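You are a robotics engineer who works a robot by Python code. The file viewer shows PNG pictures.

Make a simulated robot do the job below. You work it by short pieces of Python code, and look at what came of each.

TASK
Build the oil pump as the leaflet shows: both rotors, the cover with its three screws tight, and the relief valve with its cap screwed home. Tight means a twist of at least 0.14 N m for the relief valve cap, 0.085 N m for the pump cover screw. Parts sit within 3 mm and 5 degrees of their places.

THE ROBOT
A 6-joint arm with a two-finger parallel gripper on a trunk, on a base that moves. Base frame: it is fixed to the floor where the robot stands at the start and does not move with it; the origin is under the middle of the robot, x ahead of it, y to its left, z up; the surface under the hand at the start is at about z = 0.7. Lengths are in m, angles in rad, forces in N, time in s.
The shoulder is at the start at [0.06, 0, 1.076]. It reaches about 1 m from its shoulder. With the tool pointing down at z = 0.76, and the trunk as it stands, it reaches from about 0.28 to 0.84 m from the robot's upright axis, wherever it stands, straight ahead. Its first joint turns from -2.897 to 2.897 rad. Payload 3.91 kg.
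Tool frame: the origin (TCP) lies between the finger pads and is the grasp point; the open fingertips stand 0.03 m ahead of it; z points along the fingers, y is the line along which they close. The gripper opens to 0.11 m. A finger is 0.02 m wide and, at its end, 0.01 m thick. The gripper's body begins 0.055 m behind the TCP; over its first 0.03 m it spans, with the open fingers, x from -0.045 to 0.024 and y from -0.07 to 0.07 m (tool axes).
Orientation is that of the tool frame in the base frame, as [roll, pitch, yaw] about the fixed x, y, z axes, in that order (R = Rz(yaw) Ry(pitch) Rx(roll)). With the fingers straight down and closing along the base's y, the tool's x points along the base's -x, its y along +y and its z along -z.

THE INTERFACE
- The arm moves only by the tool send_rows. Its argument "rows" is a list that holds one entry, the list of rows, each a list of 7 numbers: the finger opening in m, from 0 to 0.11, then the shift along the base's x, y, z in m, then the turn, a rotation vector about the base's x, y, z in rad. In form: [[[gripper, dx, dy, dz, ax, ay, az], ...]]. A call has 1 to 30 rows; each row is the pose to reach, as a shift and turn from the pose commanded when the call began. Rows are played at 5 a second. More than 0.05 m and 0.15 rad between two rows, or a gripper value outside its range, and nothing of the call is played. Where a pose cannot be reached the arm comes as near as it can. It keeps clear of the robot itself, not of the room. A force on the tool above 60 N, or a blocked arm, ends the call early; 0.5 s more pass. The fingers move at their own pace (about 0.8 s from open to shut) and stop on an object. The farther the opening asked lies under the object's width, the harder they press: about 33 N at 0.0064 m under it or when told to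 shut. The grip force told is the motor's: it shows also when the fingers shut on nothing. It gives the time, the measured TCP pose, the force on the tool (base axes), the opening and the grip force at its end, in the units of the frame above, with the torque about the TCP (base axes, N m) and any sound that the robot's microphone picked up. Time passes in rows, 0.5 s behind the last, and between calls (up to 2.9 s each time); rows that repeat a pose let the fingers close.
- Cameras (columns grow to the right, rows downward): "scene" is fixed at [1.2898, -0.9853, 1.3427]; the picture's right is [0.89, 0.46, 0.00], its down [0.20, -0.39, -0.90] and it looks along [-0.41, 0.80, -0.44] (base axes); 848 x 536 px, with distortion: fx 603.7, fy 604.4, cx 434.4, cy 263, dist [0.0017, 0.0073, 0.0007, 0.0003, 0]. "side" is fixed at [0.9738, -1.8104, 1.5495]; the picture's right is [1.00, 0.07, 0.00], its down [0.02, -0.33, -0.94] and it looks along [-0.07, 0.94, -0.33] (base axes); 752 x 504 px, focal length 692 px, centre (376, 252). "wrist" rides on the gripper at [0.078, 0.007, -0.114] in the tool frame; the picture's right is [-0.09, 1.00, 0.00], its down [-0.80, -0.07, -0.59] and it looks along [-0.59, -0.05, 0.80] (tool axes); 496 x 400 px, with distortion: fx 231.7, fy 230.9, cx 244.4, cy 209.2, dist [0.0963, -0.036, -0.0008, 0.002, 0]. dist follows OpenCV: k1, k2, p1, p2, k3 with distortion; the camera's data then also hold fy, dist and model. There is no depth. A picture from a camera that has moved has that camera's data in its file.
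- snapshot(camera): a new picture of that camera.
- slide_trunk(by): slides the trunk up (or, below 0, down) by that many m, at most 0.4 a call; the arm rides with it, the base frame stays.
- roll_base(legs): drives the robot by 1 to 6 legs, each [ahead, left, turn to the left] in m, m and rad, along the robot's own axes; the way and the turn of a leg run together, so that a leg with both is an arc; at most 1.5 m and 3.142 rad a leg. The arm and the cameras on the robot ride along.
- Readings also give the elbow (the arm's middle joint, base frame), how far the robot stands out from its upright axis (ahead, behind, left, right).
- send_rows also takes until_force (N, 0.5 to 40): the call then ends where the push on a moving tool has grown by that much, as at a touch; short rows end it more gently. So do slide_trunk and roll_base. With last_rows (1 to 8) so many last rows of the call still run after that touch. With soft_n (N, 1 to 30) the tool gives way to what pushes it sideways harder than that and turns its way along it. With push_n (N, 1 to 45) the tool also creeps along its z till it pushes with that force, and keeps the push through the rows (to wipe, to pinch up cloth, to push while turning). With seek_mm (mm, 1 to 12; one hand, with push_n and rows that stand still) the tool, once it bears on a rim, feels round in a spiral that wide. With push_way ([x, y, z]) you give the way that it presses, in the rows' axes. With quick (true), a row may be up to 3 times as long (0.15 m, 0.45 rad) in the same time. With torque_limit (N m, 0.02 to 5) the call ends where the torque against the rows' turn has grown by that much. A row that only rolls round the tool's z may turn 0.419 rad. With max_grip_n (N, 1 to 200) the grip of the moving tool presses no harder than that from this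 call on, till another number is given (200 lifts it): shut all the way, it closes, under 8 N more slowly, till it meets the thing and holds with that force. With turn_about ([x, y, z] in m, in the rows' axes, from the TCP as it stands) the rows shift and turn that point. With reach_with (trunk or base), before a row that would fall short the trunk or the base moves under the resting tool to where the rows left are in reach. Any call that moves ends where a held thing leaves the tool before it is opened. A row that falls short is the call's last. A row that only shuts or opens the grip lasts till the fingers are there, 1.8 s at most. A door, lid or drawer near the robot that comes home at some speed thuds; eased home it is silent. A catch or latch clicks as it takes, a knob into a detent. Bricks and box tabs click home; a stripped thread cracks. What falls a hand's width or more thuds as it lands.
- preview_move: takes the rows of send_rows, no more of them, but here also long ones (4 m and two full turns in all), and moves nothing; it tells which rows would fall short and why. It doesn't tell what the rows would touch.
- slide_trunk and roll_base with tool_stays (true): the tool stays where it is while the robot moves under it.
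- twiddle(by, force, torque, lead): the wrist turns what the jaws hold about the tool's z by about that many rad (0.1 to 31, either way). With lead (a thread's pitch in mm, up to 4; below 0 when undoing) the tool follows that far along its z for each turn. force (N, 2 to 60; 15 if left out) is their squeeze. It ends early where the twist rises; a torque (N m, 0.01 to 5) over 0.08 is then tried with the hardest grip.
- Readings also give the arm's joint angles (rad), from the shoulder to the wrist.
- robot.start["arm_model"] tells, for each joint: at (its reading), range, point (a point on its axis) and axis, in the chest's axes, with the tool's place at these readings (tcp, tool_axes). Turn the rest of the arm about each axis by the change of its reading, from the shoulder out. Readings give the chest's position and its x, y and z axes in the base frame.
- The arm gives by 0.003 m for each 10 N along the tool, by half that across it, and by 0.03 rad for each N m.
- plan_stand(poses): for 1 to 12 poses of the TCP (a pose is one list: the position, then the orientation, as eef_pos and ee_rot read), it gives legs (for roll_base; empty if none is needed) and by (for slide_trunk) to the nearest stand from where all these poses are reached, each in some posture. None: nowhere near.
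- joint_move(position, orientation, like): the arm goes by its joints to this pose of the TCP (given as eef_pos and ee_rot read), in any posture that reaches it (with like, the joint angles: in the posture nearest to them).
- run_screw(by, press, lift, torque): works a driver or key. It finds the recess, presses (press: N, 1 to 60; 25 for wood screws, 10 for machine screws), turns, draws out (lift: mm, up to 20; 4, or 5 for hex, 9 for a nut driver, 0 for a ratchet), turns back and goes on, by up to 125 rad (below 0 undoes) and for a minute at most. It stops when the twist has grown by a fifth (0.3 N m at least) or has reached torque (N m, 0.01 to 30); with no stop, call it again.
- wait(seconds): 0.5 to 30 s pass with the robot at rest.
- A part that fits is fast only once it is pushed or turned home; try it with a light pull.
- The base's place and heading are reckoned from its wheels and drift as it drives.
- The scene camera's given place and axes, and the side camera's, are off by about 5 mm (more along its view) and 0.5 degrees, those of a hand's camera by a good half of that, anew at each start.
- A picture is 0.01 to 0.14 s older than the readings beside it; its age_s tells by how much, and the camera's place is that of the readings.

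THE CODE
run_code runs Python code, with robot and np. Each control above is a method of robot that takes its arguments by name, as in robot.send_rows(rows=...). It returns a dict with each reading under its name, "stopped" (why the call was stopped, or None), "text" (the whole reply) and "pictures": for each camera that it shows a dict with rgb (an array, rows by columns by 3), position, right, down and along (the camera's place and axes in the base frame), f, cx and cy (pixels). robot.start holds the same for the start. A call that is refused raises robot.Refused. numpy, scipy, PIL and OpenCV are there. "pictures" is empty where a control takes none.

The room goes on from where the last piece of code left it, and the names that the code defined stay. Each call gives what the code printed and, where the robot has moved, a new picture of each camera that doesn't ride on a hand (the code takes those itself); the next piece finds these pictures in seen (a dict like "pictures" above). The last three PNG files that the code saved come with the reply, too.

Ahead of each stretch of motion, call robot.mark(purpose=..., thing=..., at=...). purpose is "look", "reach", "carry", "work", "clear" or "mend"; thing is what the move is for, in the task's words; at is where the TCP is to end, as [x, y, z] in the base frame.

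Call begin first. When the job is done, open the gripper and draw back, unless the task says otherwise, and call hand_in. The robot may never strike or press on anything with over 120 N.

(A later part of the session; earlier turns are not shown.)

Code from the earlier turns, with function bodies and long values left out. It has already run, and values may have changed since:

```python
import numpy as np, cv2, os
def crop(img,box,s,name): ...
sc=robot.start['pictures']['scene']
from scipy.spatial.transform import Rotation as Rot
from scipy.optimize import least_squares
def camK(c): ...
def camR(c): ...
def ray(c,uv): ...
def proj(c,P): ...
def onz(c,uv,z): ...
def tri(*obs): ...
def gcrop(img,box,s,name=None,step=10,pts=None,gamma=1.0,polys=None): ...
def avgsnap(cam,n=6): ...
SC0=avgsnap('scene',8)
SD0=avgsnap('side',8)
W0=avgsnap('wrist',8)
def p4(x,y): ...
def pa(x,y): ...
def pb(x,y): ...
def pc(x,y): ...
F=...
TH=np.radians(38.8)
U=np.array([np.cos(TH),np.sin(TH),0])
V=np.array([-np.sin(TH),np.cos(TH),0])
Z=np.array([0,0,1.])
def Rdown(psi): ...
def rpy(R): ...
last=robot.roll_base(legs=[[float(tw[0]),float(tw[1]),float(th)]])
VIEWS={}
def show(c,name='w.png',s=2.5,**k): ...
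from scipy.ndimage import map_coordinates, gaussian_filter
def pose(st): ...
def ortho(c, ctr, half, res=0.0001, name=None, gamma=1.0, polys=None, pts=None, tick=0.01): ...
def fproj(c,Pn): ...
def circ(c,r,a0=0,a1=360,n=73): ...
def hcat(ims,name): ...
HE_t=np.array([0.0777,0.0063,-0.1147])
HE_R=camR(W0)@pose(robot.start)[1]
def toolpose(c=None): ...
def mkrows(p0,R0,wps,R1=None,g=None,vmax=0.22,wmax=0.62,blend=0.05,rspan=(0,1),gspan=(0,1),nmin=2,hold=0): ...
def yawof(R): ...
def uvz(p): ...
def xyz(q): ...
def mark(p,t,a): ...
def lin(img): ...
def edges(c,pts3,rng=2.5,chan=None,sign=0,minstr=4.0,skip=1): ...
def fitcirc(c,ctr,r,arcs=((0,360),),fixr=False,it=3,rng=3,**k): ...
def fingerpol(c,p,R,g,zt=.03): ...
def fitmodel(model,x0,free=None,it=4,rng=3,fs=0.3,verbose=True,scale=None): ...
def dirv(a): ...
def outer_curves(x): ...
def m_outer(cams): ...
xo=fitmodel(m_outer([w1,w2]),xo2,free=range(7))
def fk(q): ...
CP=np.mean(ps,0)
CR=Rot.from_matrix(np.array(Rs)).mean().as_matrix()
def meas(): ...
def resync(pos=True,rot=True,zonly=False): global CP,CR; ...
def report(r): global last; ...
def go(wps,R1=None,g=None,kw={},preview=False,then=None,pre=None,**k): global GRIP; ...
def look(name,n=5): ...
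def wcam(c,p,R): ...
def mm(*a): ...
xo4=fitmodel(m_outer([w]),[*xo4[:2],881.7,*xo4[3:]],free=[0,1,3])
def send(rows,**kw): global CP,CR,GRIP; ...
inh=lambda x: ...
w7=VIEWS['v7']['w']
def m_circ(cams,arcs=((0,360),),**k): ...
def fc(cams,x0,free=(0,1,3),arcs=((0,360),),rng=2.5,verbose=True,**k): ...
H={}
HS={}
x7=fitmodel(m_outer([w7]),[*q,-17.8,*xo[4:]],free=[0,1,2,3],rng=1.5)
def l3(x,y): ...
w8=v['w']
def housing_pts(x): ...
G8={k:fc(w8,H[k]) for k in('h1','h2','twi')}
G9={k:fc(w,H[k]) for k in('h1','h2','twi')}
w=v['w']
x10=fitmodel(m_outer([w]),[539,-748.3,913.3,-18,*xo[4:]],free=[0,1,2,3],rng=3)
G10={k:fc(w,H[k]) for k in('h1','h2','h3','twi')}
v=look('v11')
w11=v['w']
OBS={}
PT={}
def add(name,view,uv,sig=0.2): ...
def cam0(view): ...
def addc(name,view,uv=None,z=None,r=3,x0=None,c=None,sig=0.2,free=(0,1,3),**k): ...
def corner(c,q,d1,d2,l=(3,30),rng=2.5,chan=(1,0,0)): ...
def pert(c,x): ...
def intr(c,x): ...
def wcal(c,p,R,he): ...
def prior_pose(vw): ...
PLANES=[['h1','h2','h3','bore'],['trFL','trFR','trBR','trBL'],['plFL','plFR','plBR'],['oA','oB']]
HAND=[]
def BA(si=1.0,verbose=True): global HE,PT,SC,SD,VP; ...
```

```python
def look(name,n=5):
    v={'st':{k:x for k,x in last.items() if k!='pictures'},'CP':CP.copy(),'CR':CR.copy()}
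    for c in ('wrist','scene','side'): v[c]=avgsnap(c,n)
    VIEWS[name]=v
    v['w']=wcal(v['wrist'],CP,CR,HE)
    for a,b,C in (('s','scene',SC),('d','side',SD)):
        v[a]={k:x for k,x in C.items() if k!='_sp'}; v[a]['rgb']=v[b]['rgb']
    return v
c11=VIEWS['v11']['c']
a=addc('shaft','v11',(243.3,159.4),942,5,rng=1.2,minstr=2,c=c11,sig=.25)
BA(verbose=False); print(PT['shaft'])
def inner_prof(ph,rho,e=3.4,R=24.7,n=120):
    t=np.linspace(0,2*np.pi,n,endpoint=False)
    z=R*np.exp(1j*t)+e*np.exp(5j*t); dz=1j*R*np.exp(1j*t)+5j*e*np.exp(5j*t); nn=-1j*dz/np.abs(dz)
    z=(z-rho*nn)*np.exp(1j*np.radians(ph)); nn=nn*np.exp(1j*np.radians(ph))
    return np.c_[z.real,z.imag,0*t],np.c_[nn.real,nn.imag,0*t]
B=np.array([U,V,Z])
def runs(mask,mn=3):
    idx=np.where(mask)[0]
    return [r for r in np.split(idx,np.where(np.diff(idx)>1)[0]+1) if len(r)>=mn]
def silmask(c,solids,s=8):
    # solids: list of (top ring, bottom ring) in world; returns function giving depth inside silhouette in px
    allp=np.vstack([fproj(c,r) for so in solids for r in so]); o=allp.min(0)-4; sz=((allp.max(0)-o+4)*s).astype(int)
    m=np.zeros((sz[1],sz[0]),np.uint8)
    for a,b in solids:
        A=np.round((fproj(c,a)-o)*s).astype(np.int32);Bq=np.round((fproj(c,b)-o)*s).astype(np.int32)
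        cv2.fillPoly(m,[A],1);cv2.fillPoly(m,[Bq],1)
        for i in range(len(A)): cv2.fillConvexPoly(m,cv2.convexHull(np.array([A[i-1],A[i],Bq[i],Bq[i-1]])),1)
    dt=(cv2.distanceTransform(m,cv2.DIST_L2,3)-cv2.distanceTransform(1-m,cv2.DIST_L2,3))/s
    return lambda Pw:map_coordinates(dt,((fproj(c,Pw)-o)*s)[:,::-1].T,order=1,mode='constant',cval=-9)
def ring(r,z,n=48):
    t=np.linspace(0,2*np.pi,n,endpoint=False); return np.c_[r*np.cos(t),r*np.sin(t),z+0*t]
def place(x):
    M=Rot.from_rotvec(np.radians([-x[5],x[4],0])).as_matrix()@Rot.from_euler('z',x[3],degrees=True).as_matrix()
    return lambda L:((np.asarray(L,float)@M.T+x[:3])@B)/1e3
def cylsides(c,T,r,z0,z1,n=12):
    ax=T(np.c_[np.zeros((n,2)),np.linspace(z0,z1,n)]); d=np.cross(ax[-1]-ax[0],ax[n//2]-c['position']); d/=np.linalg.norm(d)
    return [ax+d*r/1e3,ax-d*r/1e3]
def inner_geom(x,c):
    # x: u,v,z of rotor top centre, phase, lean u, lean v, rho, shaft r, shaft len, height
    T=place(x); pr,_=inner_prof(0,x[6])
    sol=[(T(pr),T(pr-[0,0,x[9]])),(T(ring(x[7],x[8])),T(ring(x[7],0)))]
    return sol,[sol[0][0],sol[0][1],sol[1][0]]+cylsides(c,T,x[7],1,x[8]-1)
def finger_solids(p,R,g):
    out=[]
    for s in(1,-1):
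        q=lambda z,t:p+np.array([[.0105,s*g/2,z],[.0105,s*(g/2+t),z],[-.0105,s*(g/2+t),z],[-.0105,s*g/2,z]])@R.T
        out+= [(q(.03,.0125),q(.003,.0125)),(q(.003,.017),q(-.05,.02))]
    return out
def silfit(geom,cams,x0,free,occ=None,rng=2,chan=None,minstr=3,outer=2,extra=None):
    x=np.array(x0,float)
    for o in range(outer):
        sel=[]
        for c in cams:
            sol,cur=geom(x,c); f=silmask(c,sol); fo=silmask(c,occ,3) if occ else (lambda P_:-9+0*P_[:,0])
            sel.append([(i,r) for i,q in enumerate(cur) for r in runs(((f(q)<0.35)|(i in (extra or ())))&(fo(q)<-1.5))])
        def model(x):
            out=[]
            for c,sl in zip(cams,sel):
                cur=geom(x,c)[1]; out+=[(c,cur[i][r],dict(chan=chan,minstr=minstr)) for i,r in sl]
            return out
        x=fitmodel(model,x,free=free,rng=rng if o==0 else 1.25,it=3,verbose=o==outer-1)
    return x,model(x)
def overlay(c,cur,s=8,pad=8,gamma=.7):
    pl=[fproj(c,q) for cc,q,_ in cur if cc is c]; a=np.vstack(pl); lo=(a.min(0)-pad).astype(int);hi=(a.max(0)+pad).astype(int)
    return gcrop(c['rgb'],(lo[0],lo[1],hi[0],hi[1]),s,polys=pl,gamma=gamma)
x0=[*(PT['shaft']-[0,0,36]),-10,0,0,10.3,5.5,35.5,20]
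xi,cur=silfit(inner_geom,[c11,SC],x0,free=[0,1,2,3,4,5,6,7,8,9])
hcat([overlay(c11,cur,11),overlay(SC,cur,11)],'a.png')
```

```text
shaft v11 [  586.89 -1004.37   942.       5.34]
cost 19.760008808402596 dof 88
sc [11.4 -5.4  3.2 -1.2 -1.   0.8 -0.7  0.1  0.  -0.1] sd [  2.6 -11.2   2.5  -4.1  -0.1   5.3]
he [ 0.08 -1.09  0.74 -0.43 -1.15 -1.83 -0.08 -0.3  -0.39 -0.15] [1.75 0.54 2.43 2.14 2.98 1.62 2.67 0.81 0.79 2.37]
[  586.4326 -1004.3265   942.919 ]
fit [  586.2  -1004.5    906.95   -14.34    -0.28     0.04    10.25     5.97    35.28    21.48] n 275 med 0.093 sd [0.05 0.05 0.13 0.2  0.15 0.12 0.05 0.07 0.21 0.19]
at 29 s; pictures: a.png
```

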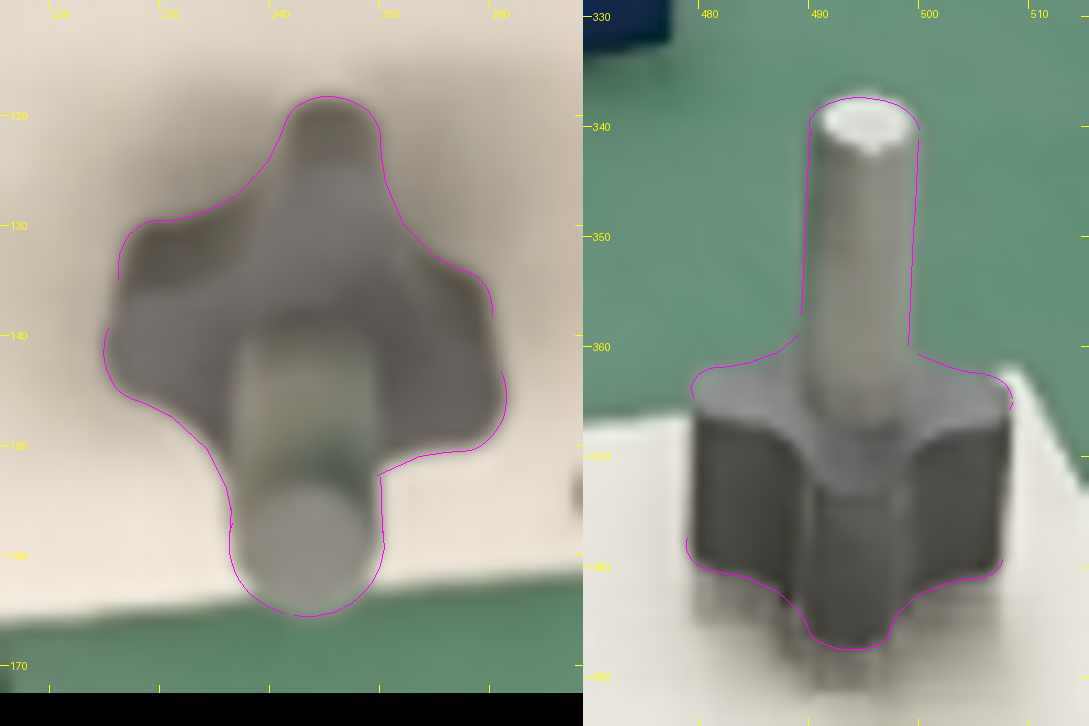

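```python
CP=CP+mm(-0.2,-0.5,-0.2); CR=Rot.from_rotvec(xyz(np.radians([.03,.12,.05]))).as_matrix()@CR
def Ry_(d): return Rdown(TH+np.radians(d))
tgt=mm(586.1,-1004.5,943.5)
mark('reach','inner rotor',tgt)
go([tgt+0.035*Z,tgt],Ry_(-14.3),g=0.03,vmax=0.1,rspan=(0,.8),then=0.0)
v=look('v12'); w=v['w']
xi2,cur=silfit(inner_geom,[w,v['s']],xi,free=[0,1,2,3],occ=finger_solids(CP,CR,.012))
hcat([gcrop(w['rgb'],(200,120,295,225),7,gamma=.6,polys=[fproj(w,q) for c,q,_ in cur if c is w]),gcrop(v['s']['rgb'],(465,320,525,400),9,gamma=.6,polys=[fproj(v['s'],q) for c,q,_ in cur if c is v['s']])],'a.png')
```

```text
t 30.9 uvz [  587.4 -1004.5   944.2] meas-cmd [1.3 0.  0.7] yaw -14.37 tilt [-0.09  0.14] F [-0.4 -0.   0.4] T [-0.011  0.034  0.   ] g 0.0115 32.9 q [0.552, 0.892, 0.0, 1.241, 0.0, 1.009, -0.309] | stop: None ["joints allow a turn about the tool's z of: [3.316, -2.618]"]
fit [  585.44 -1004.3    907.17   -14.44    -0.28     0.04    10.25     5.97    35.28    21.48] n 144 med 0.226 sd [0.08 0.06 0.1  0.26]
at 31 s; pictures: scene, side, a.png
```

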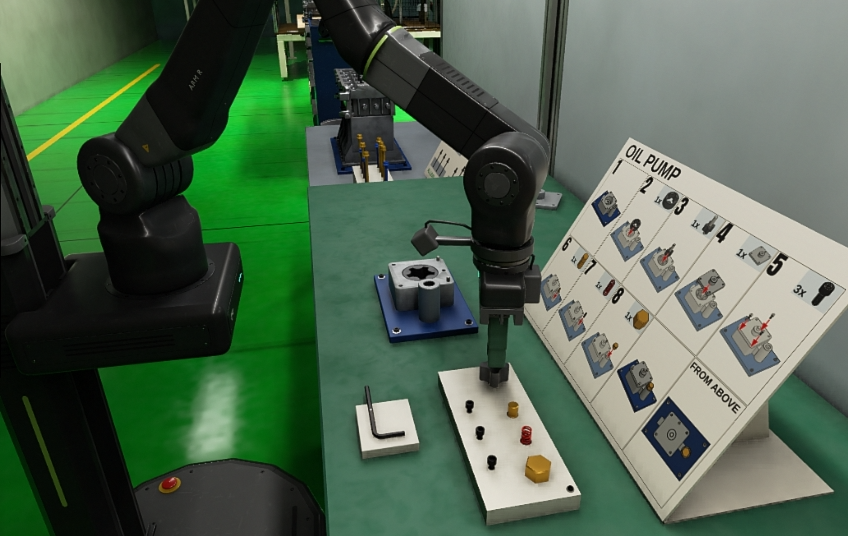

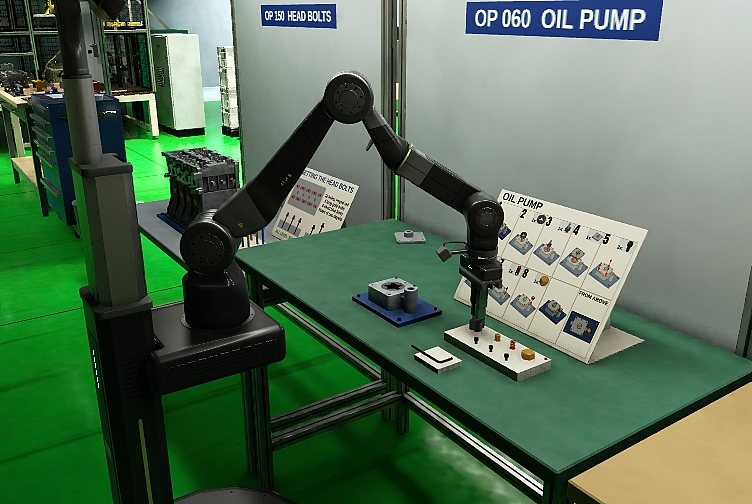

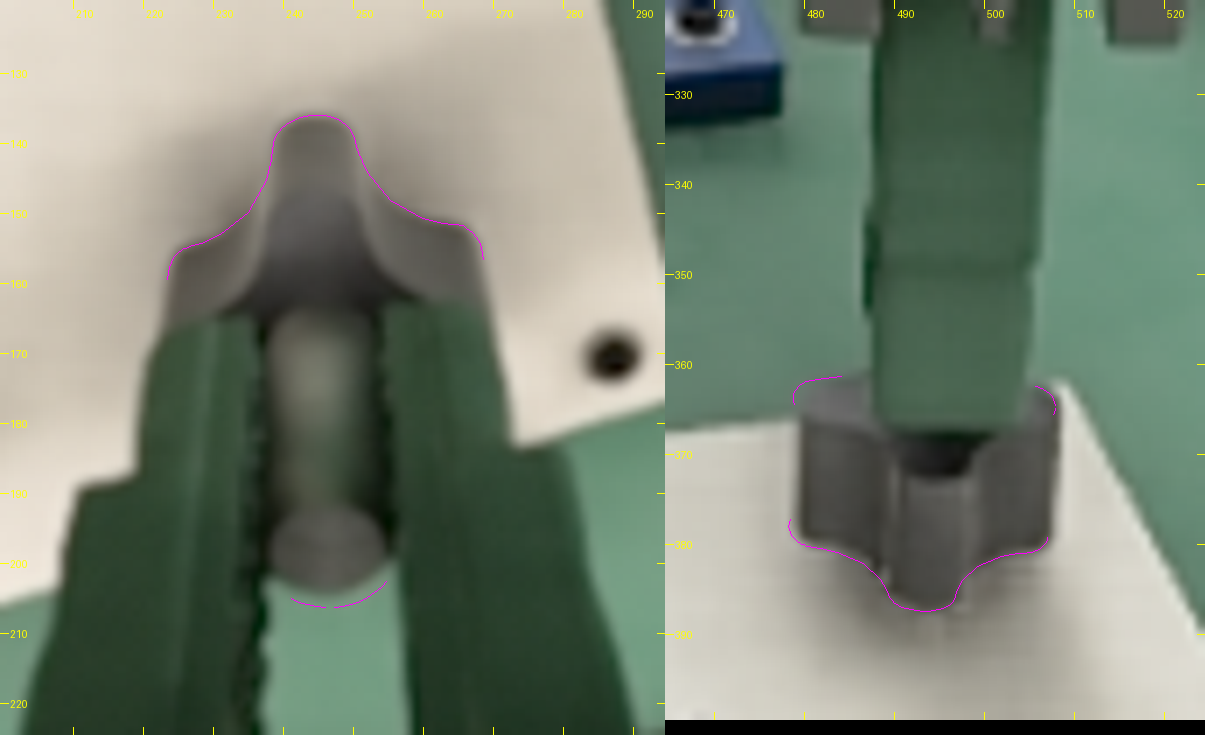

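```python
addc('tb','v12',(287,170),879.8,3.4); addc('pl','v12',x0=[*PT['pl'],5.5],chan=None,sig=.3,rng=2)
mark('carry','inner rotor',mm(539.6,-753.2,947.5))
go([CP+0.09*Z,mm(540,-753.2,1033),mm(540,-753.2,997)],Ry_(0.3),vmax=0.15,blend=0.045,rspan=(.15,.9))
v=look('v13'); w=v['w']; show(w)
hcat([gcrop(w['rgb'],(190,100,305,225),6,gamma=.6),gcrop(v['s']['rgb'],(385,215,460,295),9,gamma=.6)],'a.png')
```

```text
tb v12 [ 609.85 -976.02  879.8     3.63]
pl v12 [  591.12 -1064.93   892.51     5.5 ]
t 34.9 uvz [ 539.7 -753.8  998.8] meas-cmd [-0.3 -0.6  1.8] yaw 0.32 tilt [0.12 0.07] F [-0.6 -1.1 -0.9] T [-0.034 -0.011  0.   ] g 0.0114 32.7 q [0.11, 0.531, 0.0, 1.728, 0.002, 0.881, -0.124] | stop: None ["joints allow a turn about the tool's z of: [3.142, -2.793]"]
at 35 s; pictures: scene, side, w.png, a.png
```

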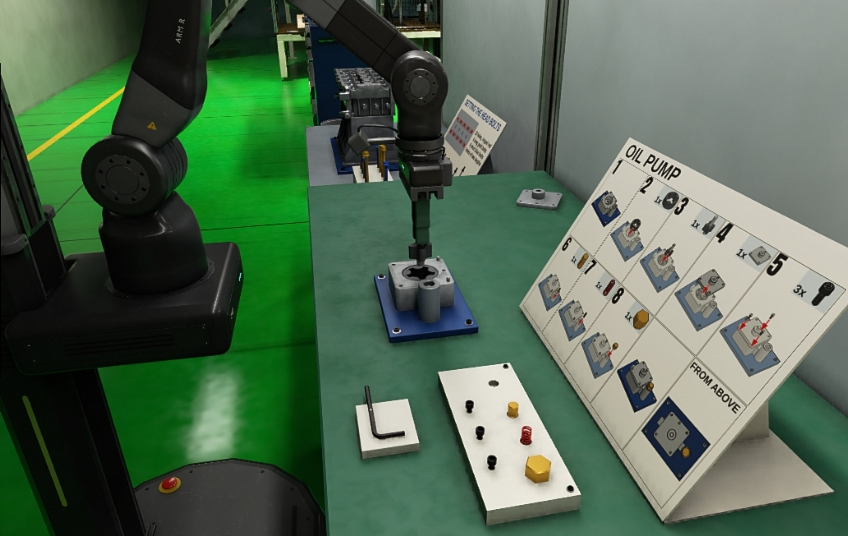

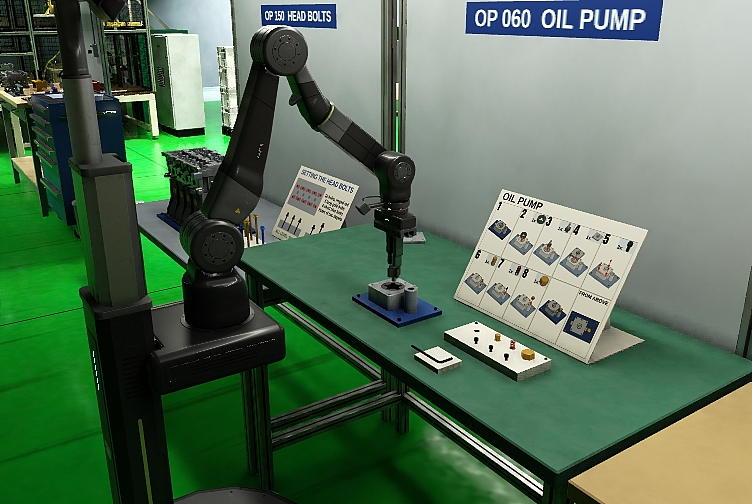

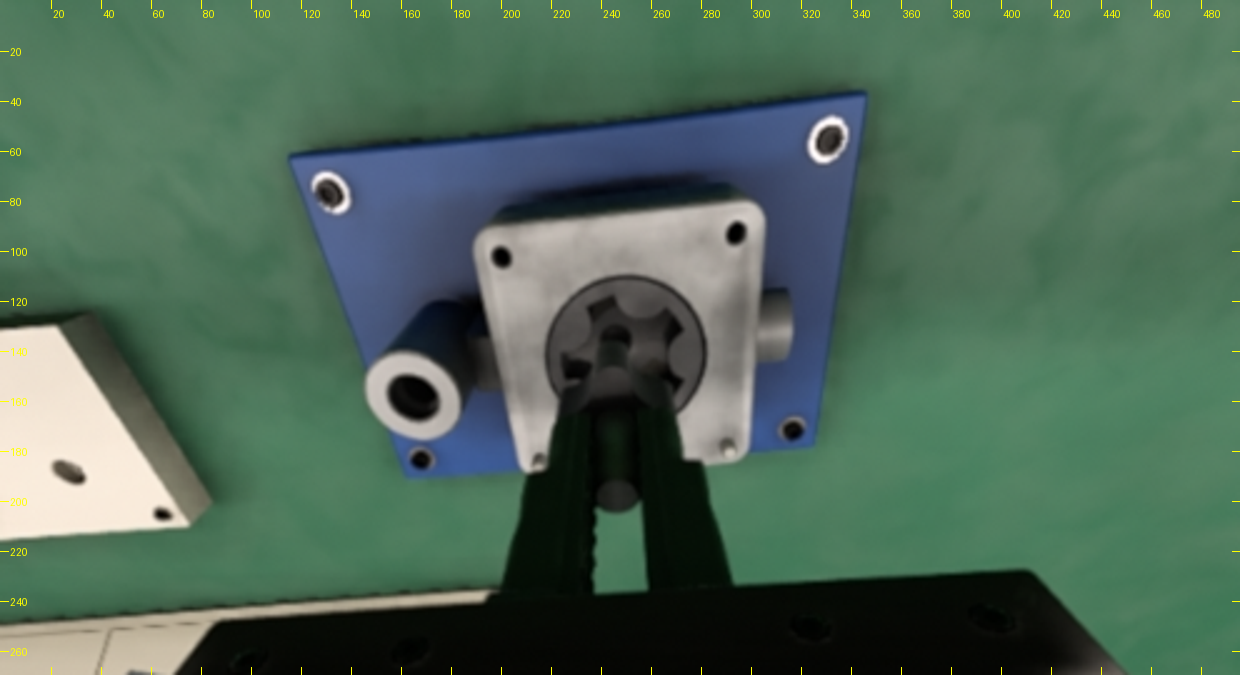

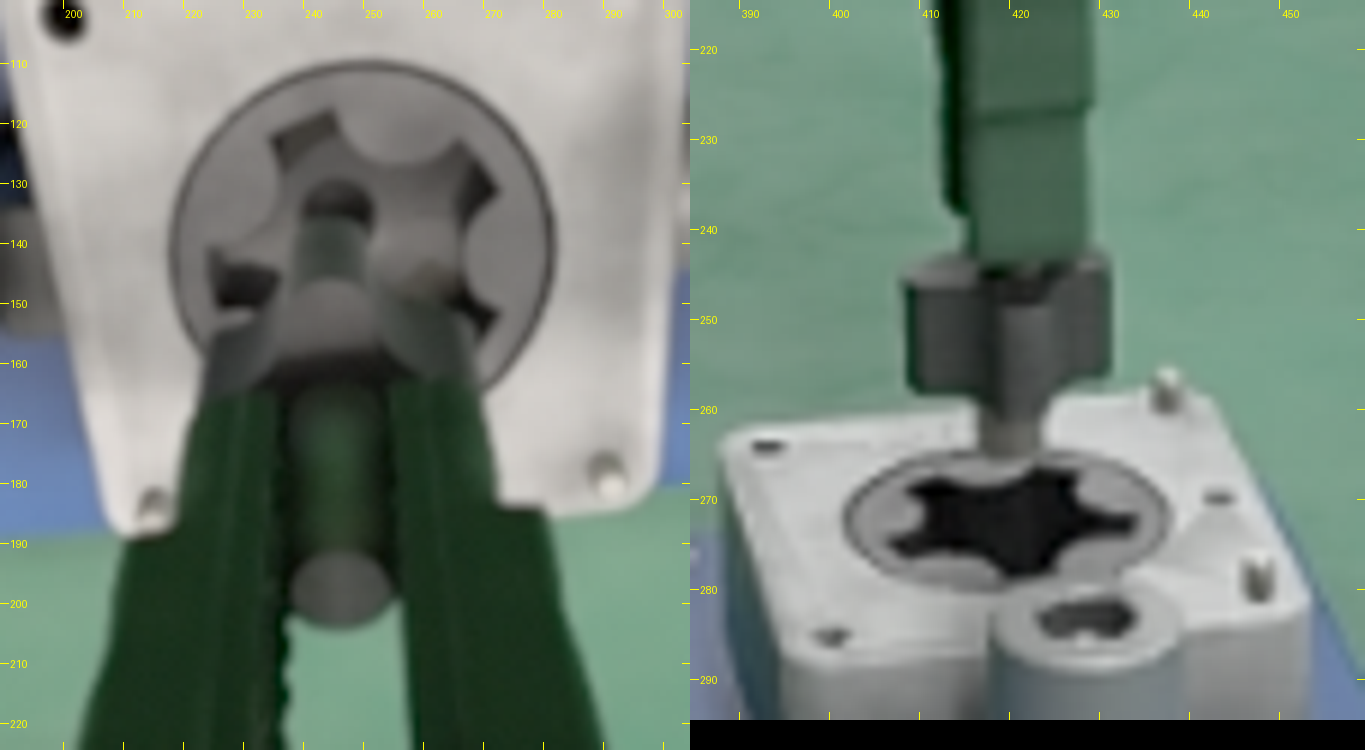

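```python
RAD={'h1':3.1,'h2':3.1,'h3':3.0,'twi':8.5,'tb':3.5}
def feats(vw,names,corners=('plFL','plFR')):
    c=VIEWS[vw]['w']
    for k in names: addc(k,vw,x0=[*PT[k],RAD[k]],sig=.15)
    for nm in corners:
        d1,d2={'plFL':(U,-V),'plFR':(U,V),'trFL':(U,-V),'trFR':(U,V),'trBR':(-U,V),'trBL':(-U,-V)}[nm]
        try: add(nm,vw,corner(c,mm(PT[nm]),d1,d2,l=(3,22),rng=2.5,chan=(0,-.5,1) if nm[0]=='p' else (1,0,0)),.5 if nm[0]=='p' else .3)
        except Exception as e: print('no corner',nm)
feats('v13',['h1','h2','twi','tb'])
addc('tb','sc',x0=[*PT['tb'],3.4],c=VIEWS['v13']['s'],rng=1.5,sig=.3)
BA(verbose=False)
def dev(vw): print(vw,'true-cmd',(uvz(VP[vw][0]-VIEWS[vw]['CP'])*1e3).round(2),np.degrees(uvz(Rot.from_matrix(VP[vw][1]@VIEWS[vw]['CR'].T).as_rotvec())).round(2))
dev('v12');dev('v13'); print({k:PT[k].round(2) for k in('sh','bore','h1','h2','h3','twi')})
c=VIEWS['v13']['c']; s_=dict(SC); s_.pop('_sp',None); s_['rgb']=VIEWS['v13']['scene']['rgb']
def scam(vw,C=None,key='scene'):
    s_=dict(C or SC); s_.pop('_sp',None); s_['rgb']=VIEWS[vw][key]['rgb']; return s_
c12=VIEWS['v12']['c']
xa,cur=silfit(inner_geom,[c12,scam('v12')],xi,free=[0,1,2,3],occ=finger_solids(*VP['v12'],.012))
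q=VP['v12'][1].T@(mm(xa[:3])-VP['v12'][0]); print('in hand',q*1e3)
x0=xa.copy(); x0[:3]=uvz(VP['v13'][0]+VP['v13'][1]@q)*1e3; x0[3]+=14.6; print('pred',x0)
xb,cur=silfit(inner_geom,[s_],x0,free=[0,2],occ=finger_solids(*VP['v13'],.012))
xc,cur=silfit(inner_geom,[c,s_],x0,free=[0,1,2,3],occ=finger_solids(*VP['v13'],.012),rng=1.3,minstr=2)
xo13=fitmodel(lambda x:[(c,p,dict(chan=(1,0,0),minstr=2)) for i,p in enumerate(outer_curves(x)) if i in(4,5,7)],[*PT['bore'],-17.8,*(xo[4:]*1.01)],free=[0,1,3],rng=1.5)
hcat([overlay(c,cur,8),overlay(s_,cur,14)],'a.png')
```

```text
h1 v13 [ 502.   -713.05  910.9     3.05]
h2 v13 [ 502.49 -786.44  910.93    3.05]
twi v13 [ 539.24 -820.79  928.85    8.34]
tb v13 [ 609.92 -973.16  879.7     3.45]
tb sc [ 611.34 -974.91  879.7     3.66]
cost 24.364077801619835 dof 106
sc [11.7 -5.9  3.5 -1.6 -0.1  0.9 -0.8  0.2  0.  -0.1] sd [  2.4 -12.6   2.7  -4.    0.2   5.3]
he [ 0.58 -1.03  0.4  -0.57 -1.   -1.63 -0.46 -0.24 -0.42  0.28] [1.52 0.52 2.35 2.02 2.95 1.53 2.63 0.78 0.76 2.31]
v12 true-cmd [0.69 0.21 0.46] [ 0.1   0.04 -0.06]
v13 true-cmd [-0.08 -0.36  1.54] [-0.   -0.09 -0.04]
{'sh': array([ 539.12, -753.22,  889.38]), 'bore': array([ 539.05, -749.8 ,  911.06]), 'h1': array([ 501.91, -713.05,  911.05]), 'h2': array([ 502.32, -787.04,  911.07]), 'h3': array([ 577.23, -749.61,  911.02]), 'twi': array([ 539.4 , -821.89,  928.99])}
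fit [  585.84 -1003.99   906.78   -14.71    -0.28     0.04    10.25     5.97    35.28    21.48] n 166 med 0.096 sd [0.05 0.05 0.08 0.18]
in hand [ 0.9626  0.0018 37.1822]
pred [ 539.0164 -753.5682  961.3605   -0.1091   -0.2764    0.0364   10.2536    5.9653   35.2844   21.479 ]
fit [ 538.85 -753.57  961.59   -0.11   -0.28    0.04   10.25    5.97   35.28   21.48] n 66 med 0.138 sd [0.14 0.11]
fit [ 538.74 -753.39  961.4     0.32   -0.28    0.04   10.25    5.97   35.28   21.48] n 127 med 0.177 sd [0.07 0.06 0.11 0.27]
fit [ 538.91 -749.97  911.06  -17.46   24.96    9.7    22.58   27.27] n 29 med 0.073 sd [0.08 0.13 0.41]
at 35 s; pictures: a.png
```

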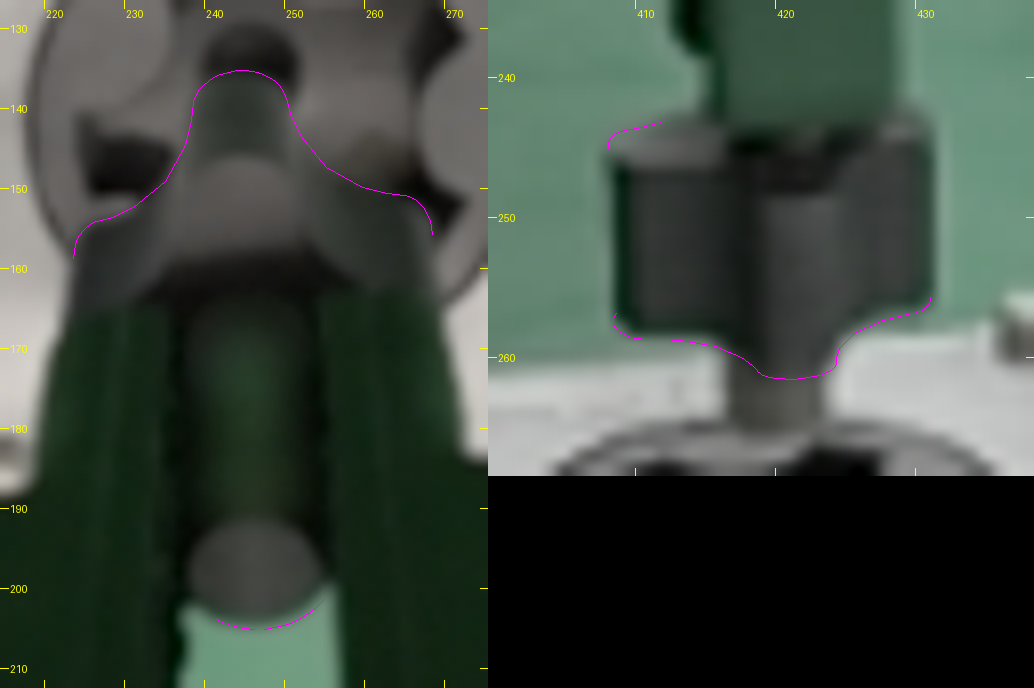

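```python
q=uvz(CP)*1e3
go([mm(q[0]+.2,q[1]+.15,985),mm(q[0]+.2,q[1]+.15,946.5)],Ry_(0.5),vmax=0.022,blend=0.002,kw=dict(until_force=6))
v=look('v14'); w=v['w']
hcat([gcrop(w['rgb'],(190,110,305,235),6,gamma=.6),gcrop(v['s']['rgb'],(385,230,460,300),9,gamma=.6)],'a.png')
```

```text
t 38.1 uvz [ 540.1 -754.3  948.5] meas-cmd [-0.1 -1.2  2. ] yaw 0.33 tilt [0.03 0.06] F [-0.6  1.3  1.3] T [ 0.01   0.108 -0.05 ] g 0.0114 33.0 q [0.11, 0.632, 0.0, 1.763, 0.002, 0.745, -0.124] | stop: None ["joints allow a turn about the tool's z of: [3.142, -2.793]"]
at 38 s; pictures: scene, side, a.png
```

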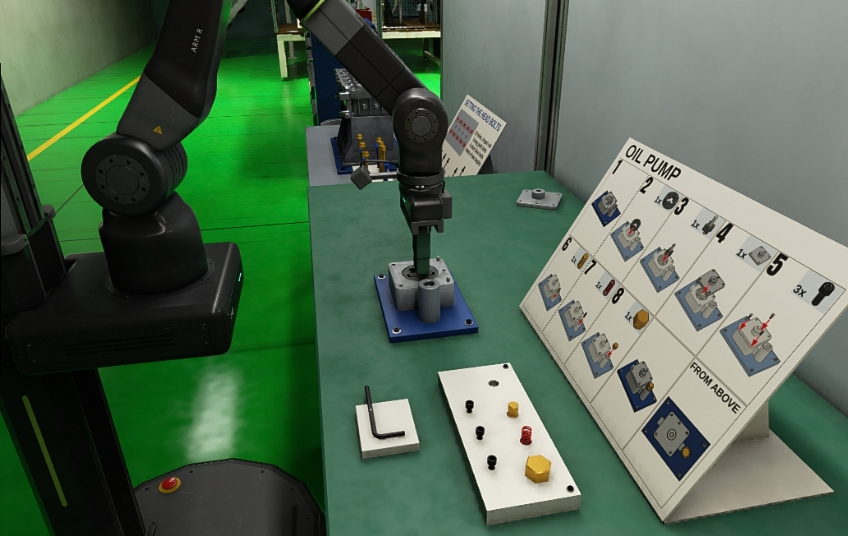

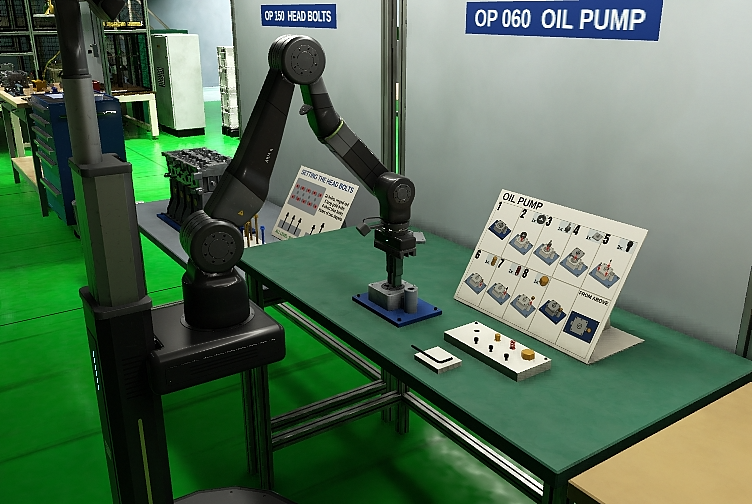

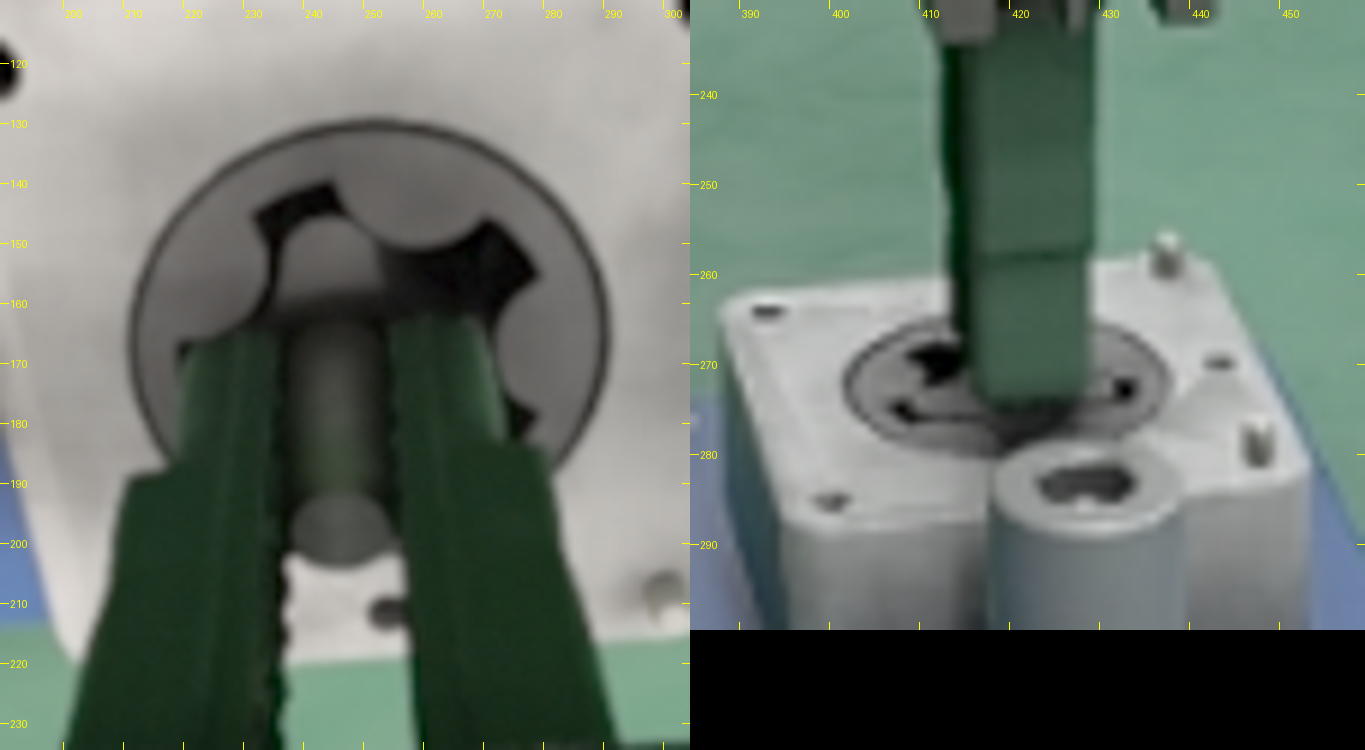

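```python
feats('v14',['h1','h2','twi'])
q,e=tri((SC,F['coverboss'][0]),(SD,F['coverboss'][1])); print(uvz(q)*1e3,e)
zc=.8665
for nm,uv in (('a',pc(1102,205)),('m',pc(1184,216)),('b',pc(1267,224)),('c',pc(1292,172)),('d',pc(1133,155))): print(nm,uvz(onz(SC,uv,zc))*1e3)
ctr=onz(SC,pc(1198,188),zc)
hcat([ortho(SC,ctr,.075,res=.00025),ortho(SD,ctr,.075,res=.00025)],'a.png')
cv_=uvz(q)*1e3
for yaw in (60,-30):
    rv=Rot.from_matrix(Ry_(yaw)@CR.T).as_rotvec()
    print(robot.preview_move(rows=[[[.05,*map(float,mm(cv_[0],cv_[1],z)-CP),*map(float,rv)] for z in (1000,970,900)]])['text'])
```

```text
h1 v14 [ 501.17 -713.2   911.05    3.16]
h2 v14 [ 501.91 -786.55  911.07    3.15]
twi v14 [ 538.78 -820.85  928.99    8.52]
[ 884.6697 -351.5965  886.0664] [array([-0.  ,  0.07]), array([-0.01, -0.05])]
a [ 840.8449 -357.6383  866.5   ]
m [ 872.4817 -378.5951  866.5   ]
b [ 905.3708 -395.6837  866.5   ]
c [ 942.3001 -333.2244  866.5   ]
d [ 877.273  -295.6378  866.5   ]
would fall short: row 1, 2, 3 (row 1: joint 3 at its end (1 is at the shoulder); short by 0.032 m and 0.052 rad; no clear posture reaches the last pose from here; it does with the base 0.1 m ahead and 0.0 to the left; it does with the tool turned by [0.524, 0.087, 0.0] rad about the base axes; with reach_with the robot looks for a place from which the rows are in reach)
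would fall short: row 1, 2, 3 (row 1: joint 3 at its end (1 is at the shoulder); short by 0.031 m and 0.035 rad; no clear posture reaches the last pose from here; it does with the base 0.1 m ahead and 0.0 to the left; it does with the tool turned by [0.524, 0.087, 0.0] rad about the base axes; with reach_with the robot looks for a place from which the rows are in reach)
at 38 s; pictures: scene, side, a.png
```

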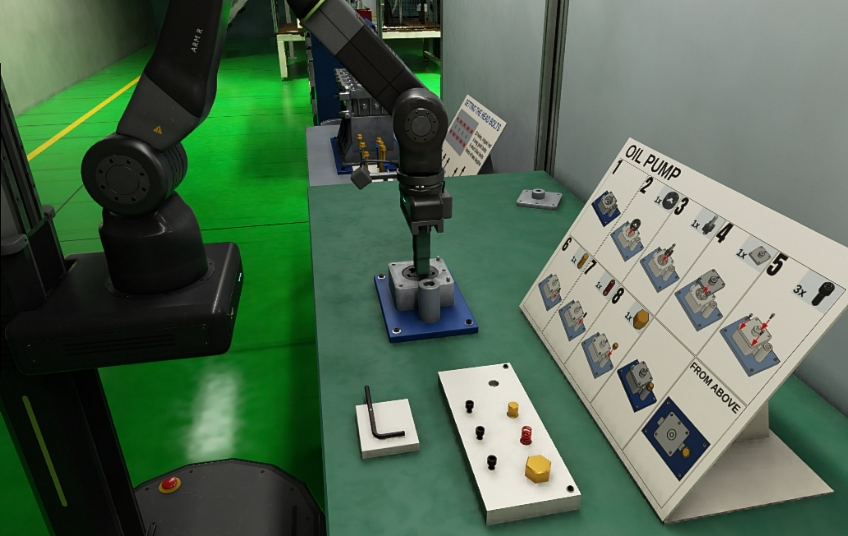

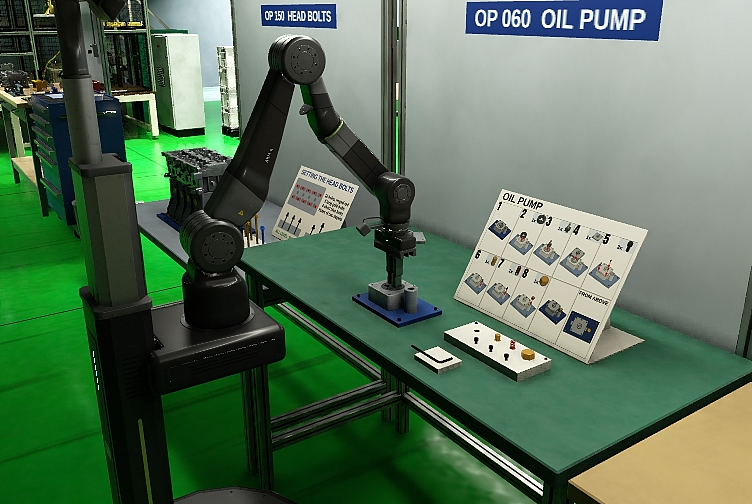

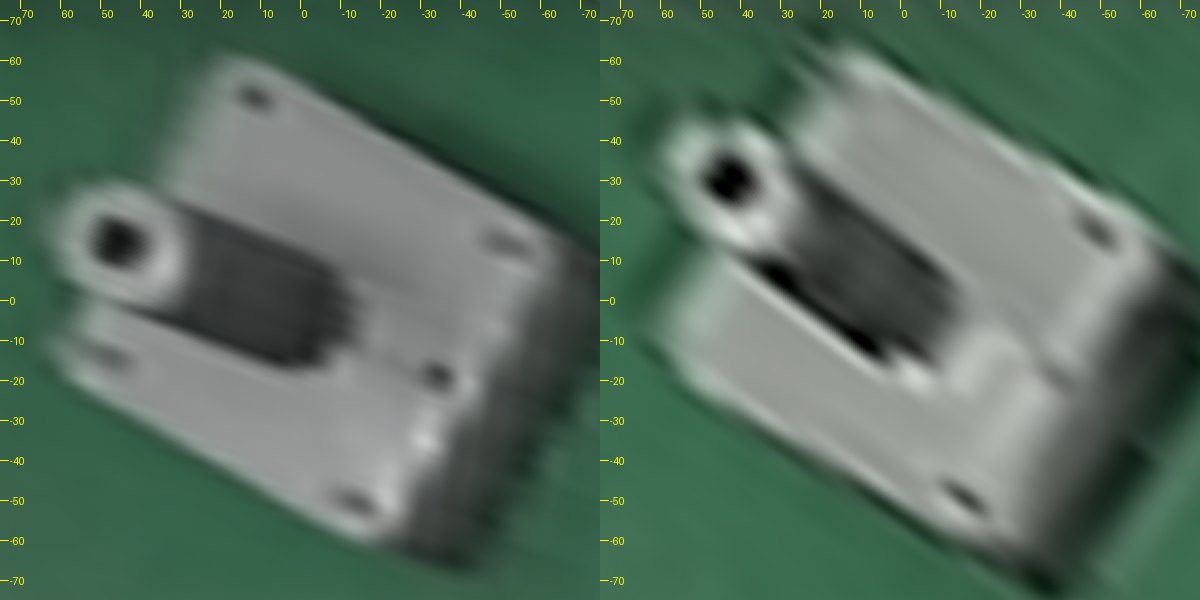

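```python
def hor(c,uv):
    d=ray(c,uv); return np.array(c['position'])[:2],d[:2]/np.linalg.norm(d[:2])
for a,b in (((557,100),(404,150)),((545,100),(384,150))):
    o1,d1=hor(SC,a);o2,d2=hor(SD,b);t=np.linalg.solve(np.c_[d1,-d2],o2-o1); print('post',uvz(np.r_[o1+t[0]*d1,0]))
print('table back',uvz(onz(SC,F['tblBL'][0],.858)),'front',uvz(onz(SC,F['tblFL'][0],.858)),uvz(onz(SC,(317,330),.858)))
s_=scam('v14');d_=scam('v14',SD,'side')
print('chest',uvz(onz(SC,(238,244),.89)),uvz(onz(SC,(232,312),.89)),uvz(onz(SC,(243,285),.83)),uvz(onz(SC,(230,350),.83)))
hcat([gcrop(s_['rgb'],(480,0,640,230),4,step=20,gamma=.7),gcrop(d_['rgb'],(340,100,500,260),5,step=20)],'a.png')
gcrop(s_['rgb'],(0,200,340,400),3,'b.png',step=20,gamma=.5)
```

```text
post [ 0.9742 -0.2029  0.    ]
post [ 1.0103 -0.0353  0.    ]
table back [ 0.9851 -0.1274  0.858 ] front [ 0.3687 -0.1305  0.858 ] [ 0.3728 -0.8036  0.858 ]
chest [ 0.2405 -0.5317  0.89  ] [ 0.253  -0.7804  0.89  ] [ 0.2449 -0.5799  0.83  ] [ 0.2423 -0.7885  0.83  ]
at 38 s; pictures: a.png, b.png
```

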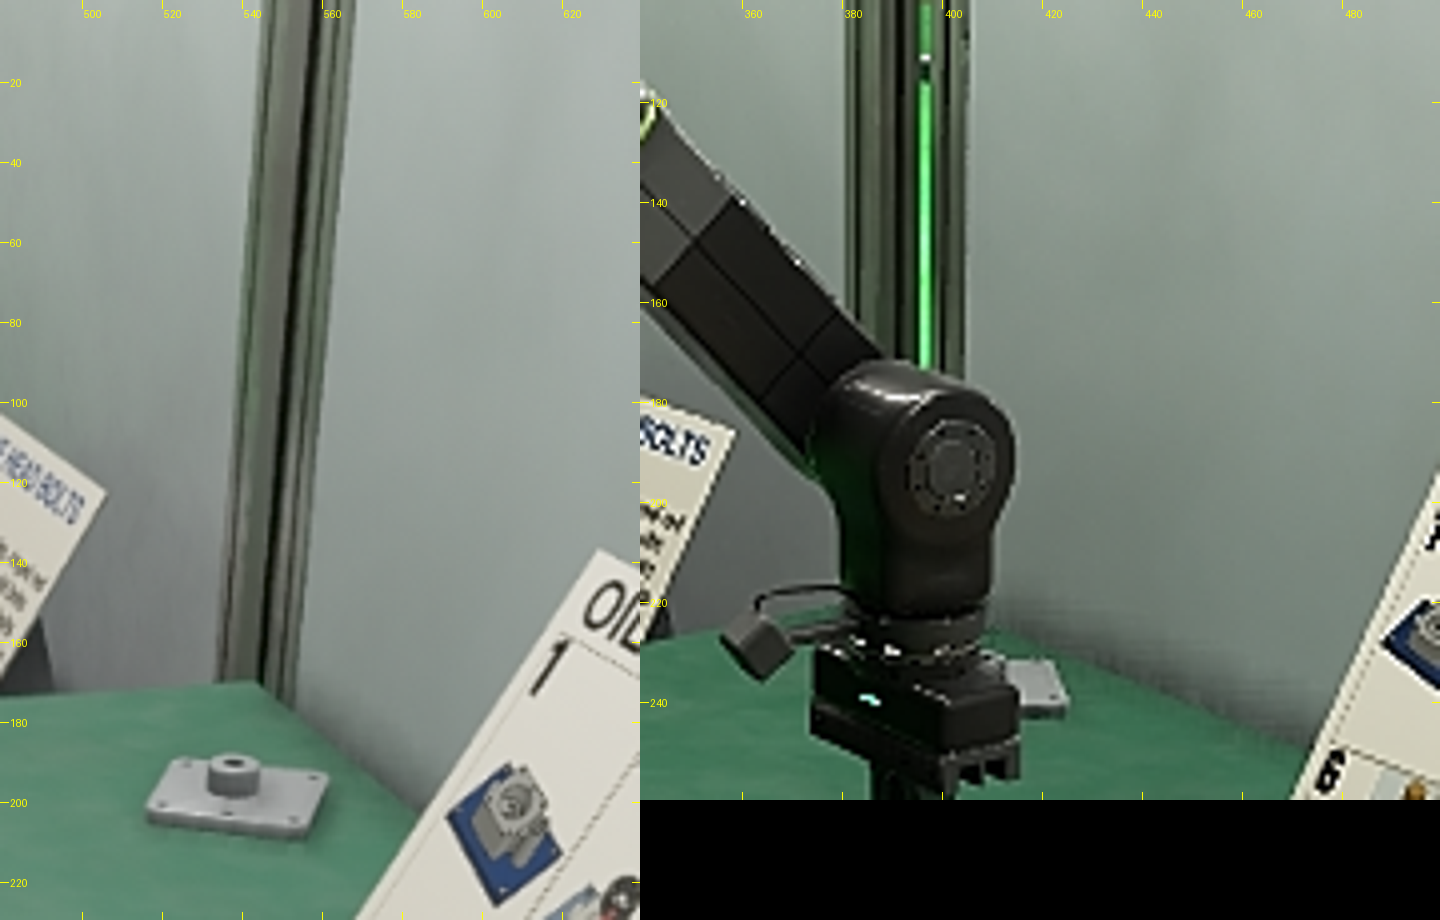

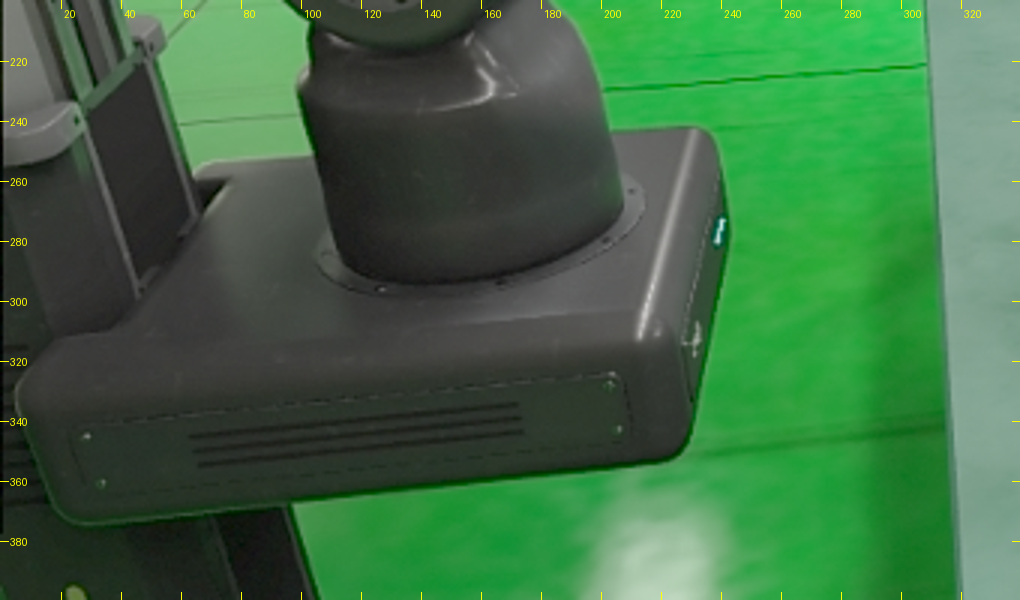

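```python
mark('clear','inner rotor',CP+0.05*Z)
send([[0.03,0,0,0,0,0,0]])
mark('reach','cover',mm(888,-348,899))
go([CP+0.085*Z,mm(826,-348,985)],Ry_(-120),g=0.05,blend=0.045,rspan=(.05,1),preview=True)
go([CP+0.085*Z,mm(826,-348,985)],Ry_(-120),g=0.05,blend=0.045,rspan=(.05,1))
v=look('v15'); w=v['w']; show(w)
ortho(w,mm(900,-348,858),0.11,res=0.0002,name='b.png')
gcrop(v['s']['rgb'],(380,235,465,305),10,'a.png')
```

```text
t 39.5 uvz [ 540.2 -754.4  948.3] meas-cmd [-0.  -1.3  1.8] yaw 0.33 tilt [0.02 0.06] F [ 0.5 -0.7  0. ] T [ 0.008 -0.006  0.01 ] g 0.0302 0.0 q [0.11, 0.634, 0.0, 1.763, 0.002, 0.745, -0.124] | stop: None ['mean force: [-0.38, -0.36, -0.71]', "joints allow a turn about the tool's z of: [3.142, -2.793]"]
21 every row is in reach
t 44.8 uvz [ 826.2 -348.   985.8] meas-cmd [0.2 0.  0.8] yaw -120.13 tilt [-0.23 -0.36] F [-0.4  0.5 -0.2] T [-0.003 -0.036  0.02 ] g 0.0484 0.1 q [-0.49, 1.26, 0.0, 0.346, -0.003, 1.539, 2.578] | stop: None ["joints allow a turn about the tool's z of: [0.349, -5.585]"]
at 45 s; pictures: scene, side, w.png, b.png, a.png
```

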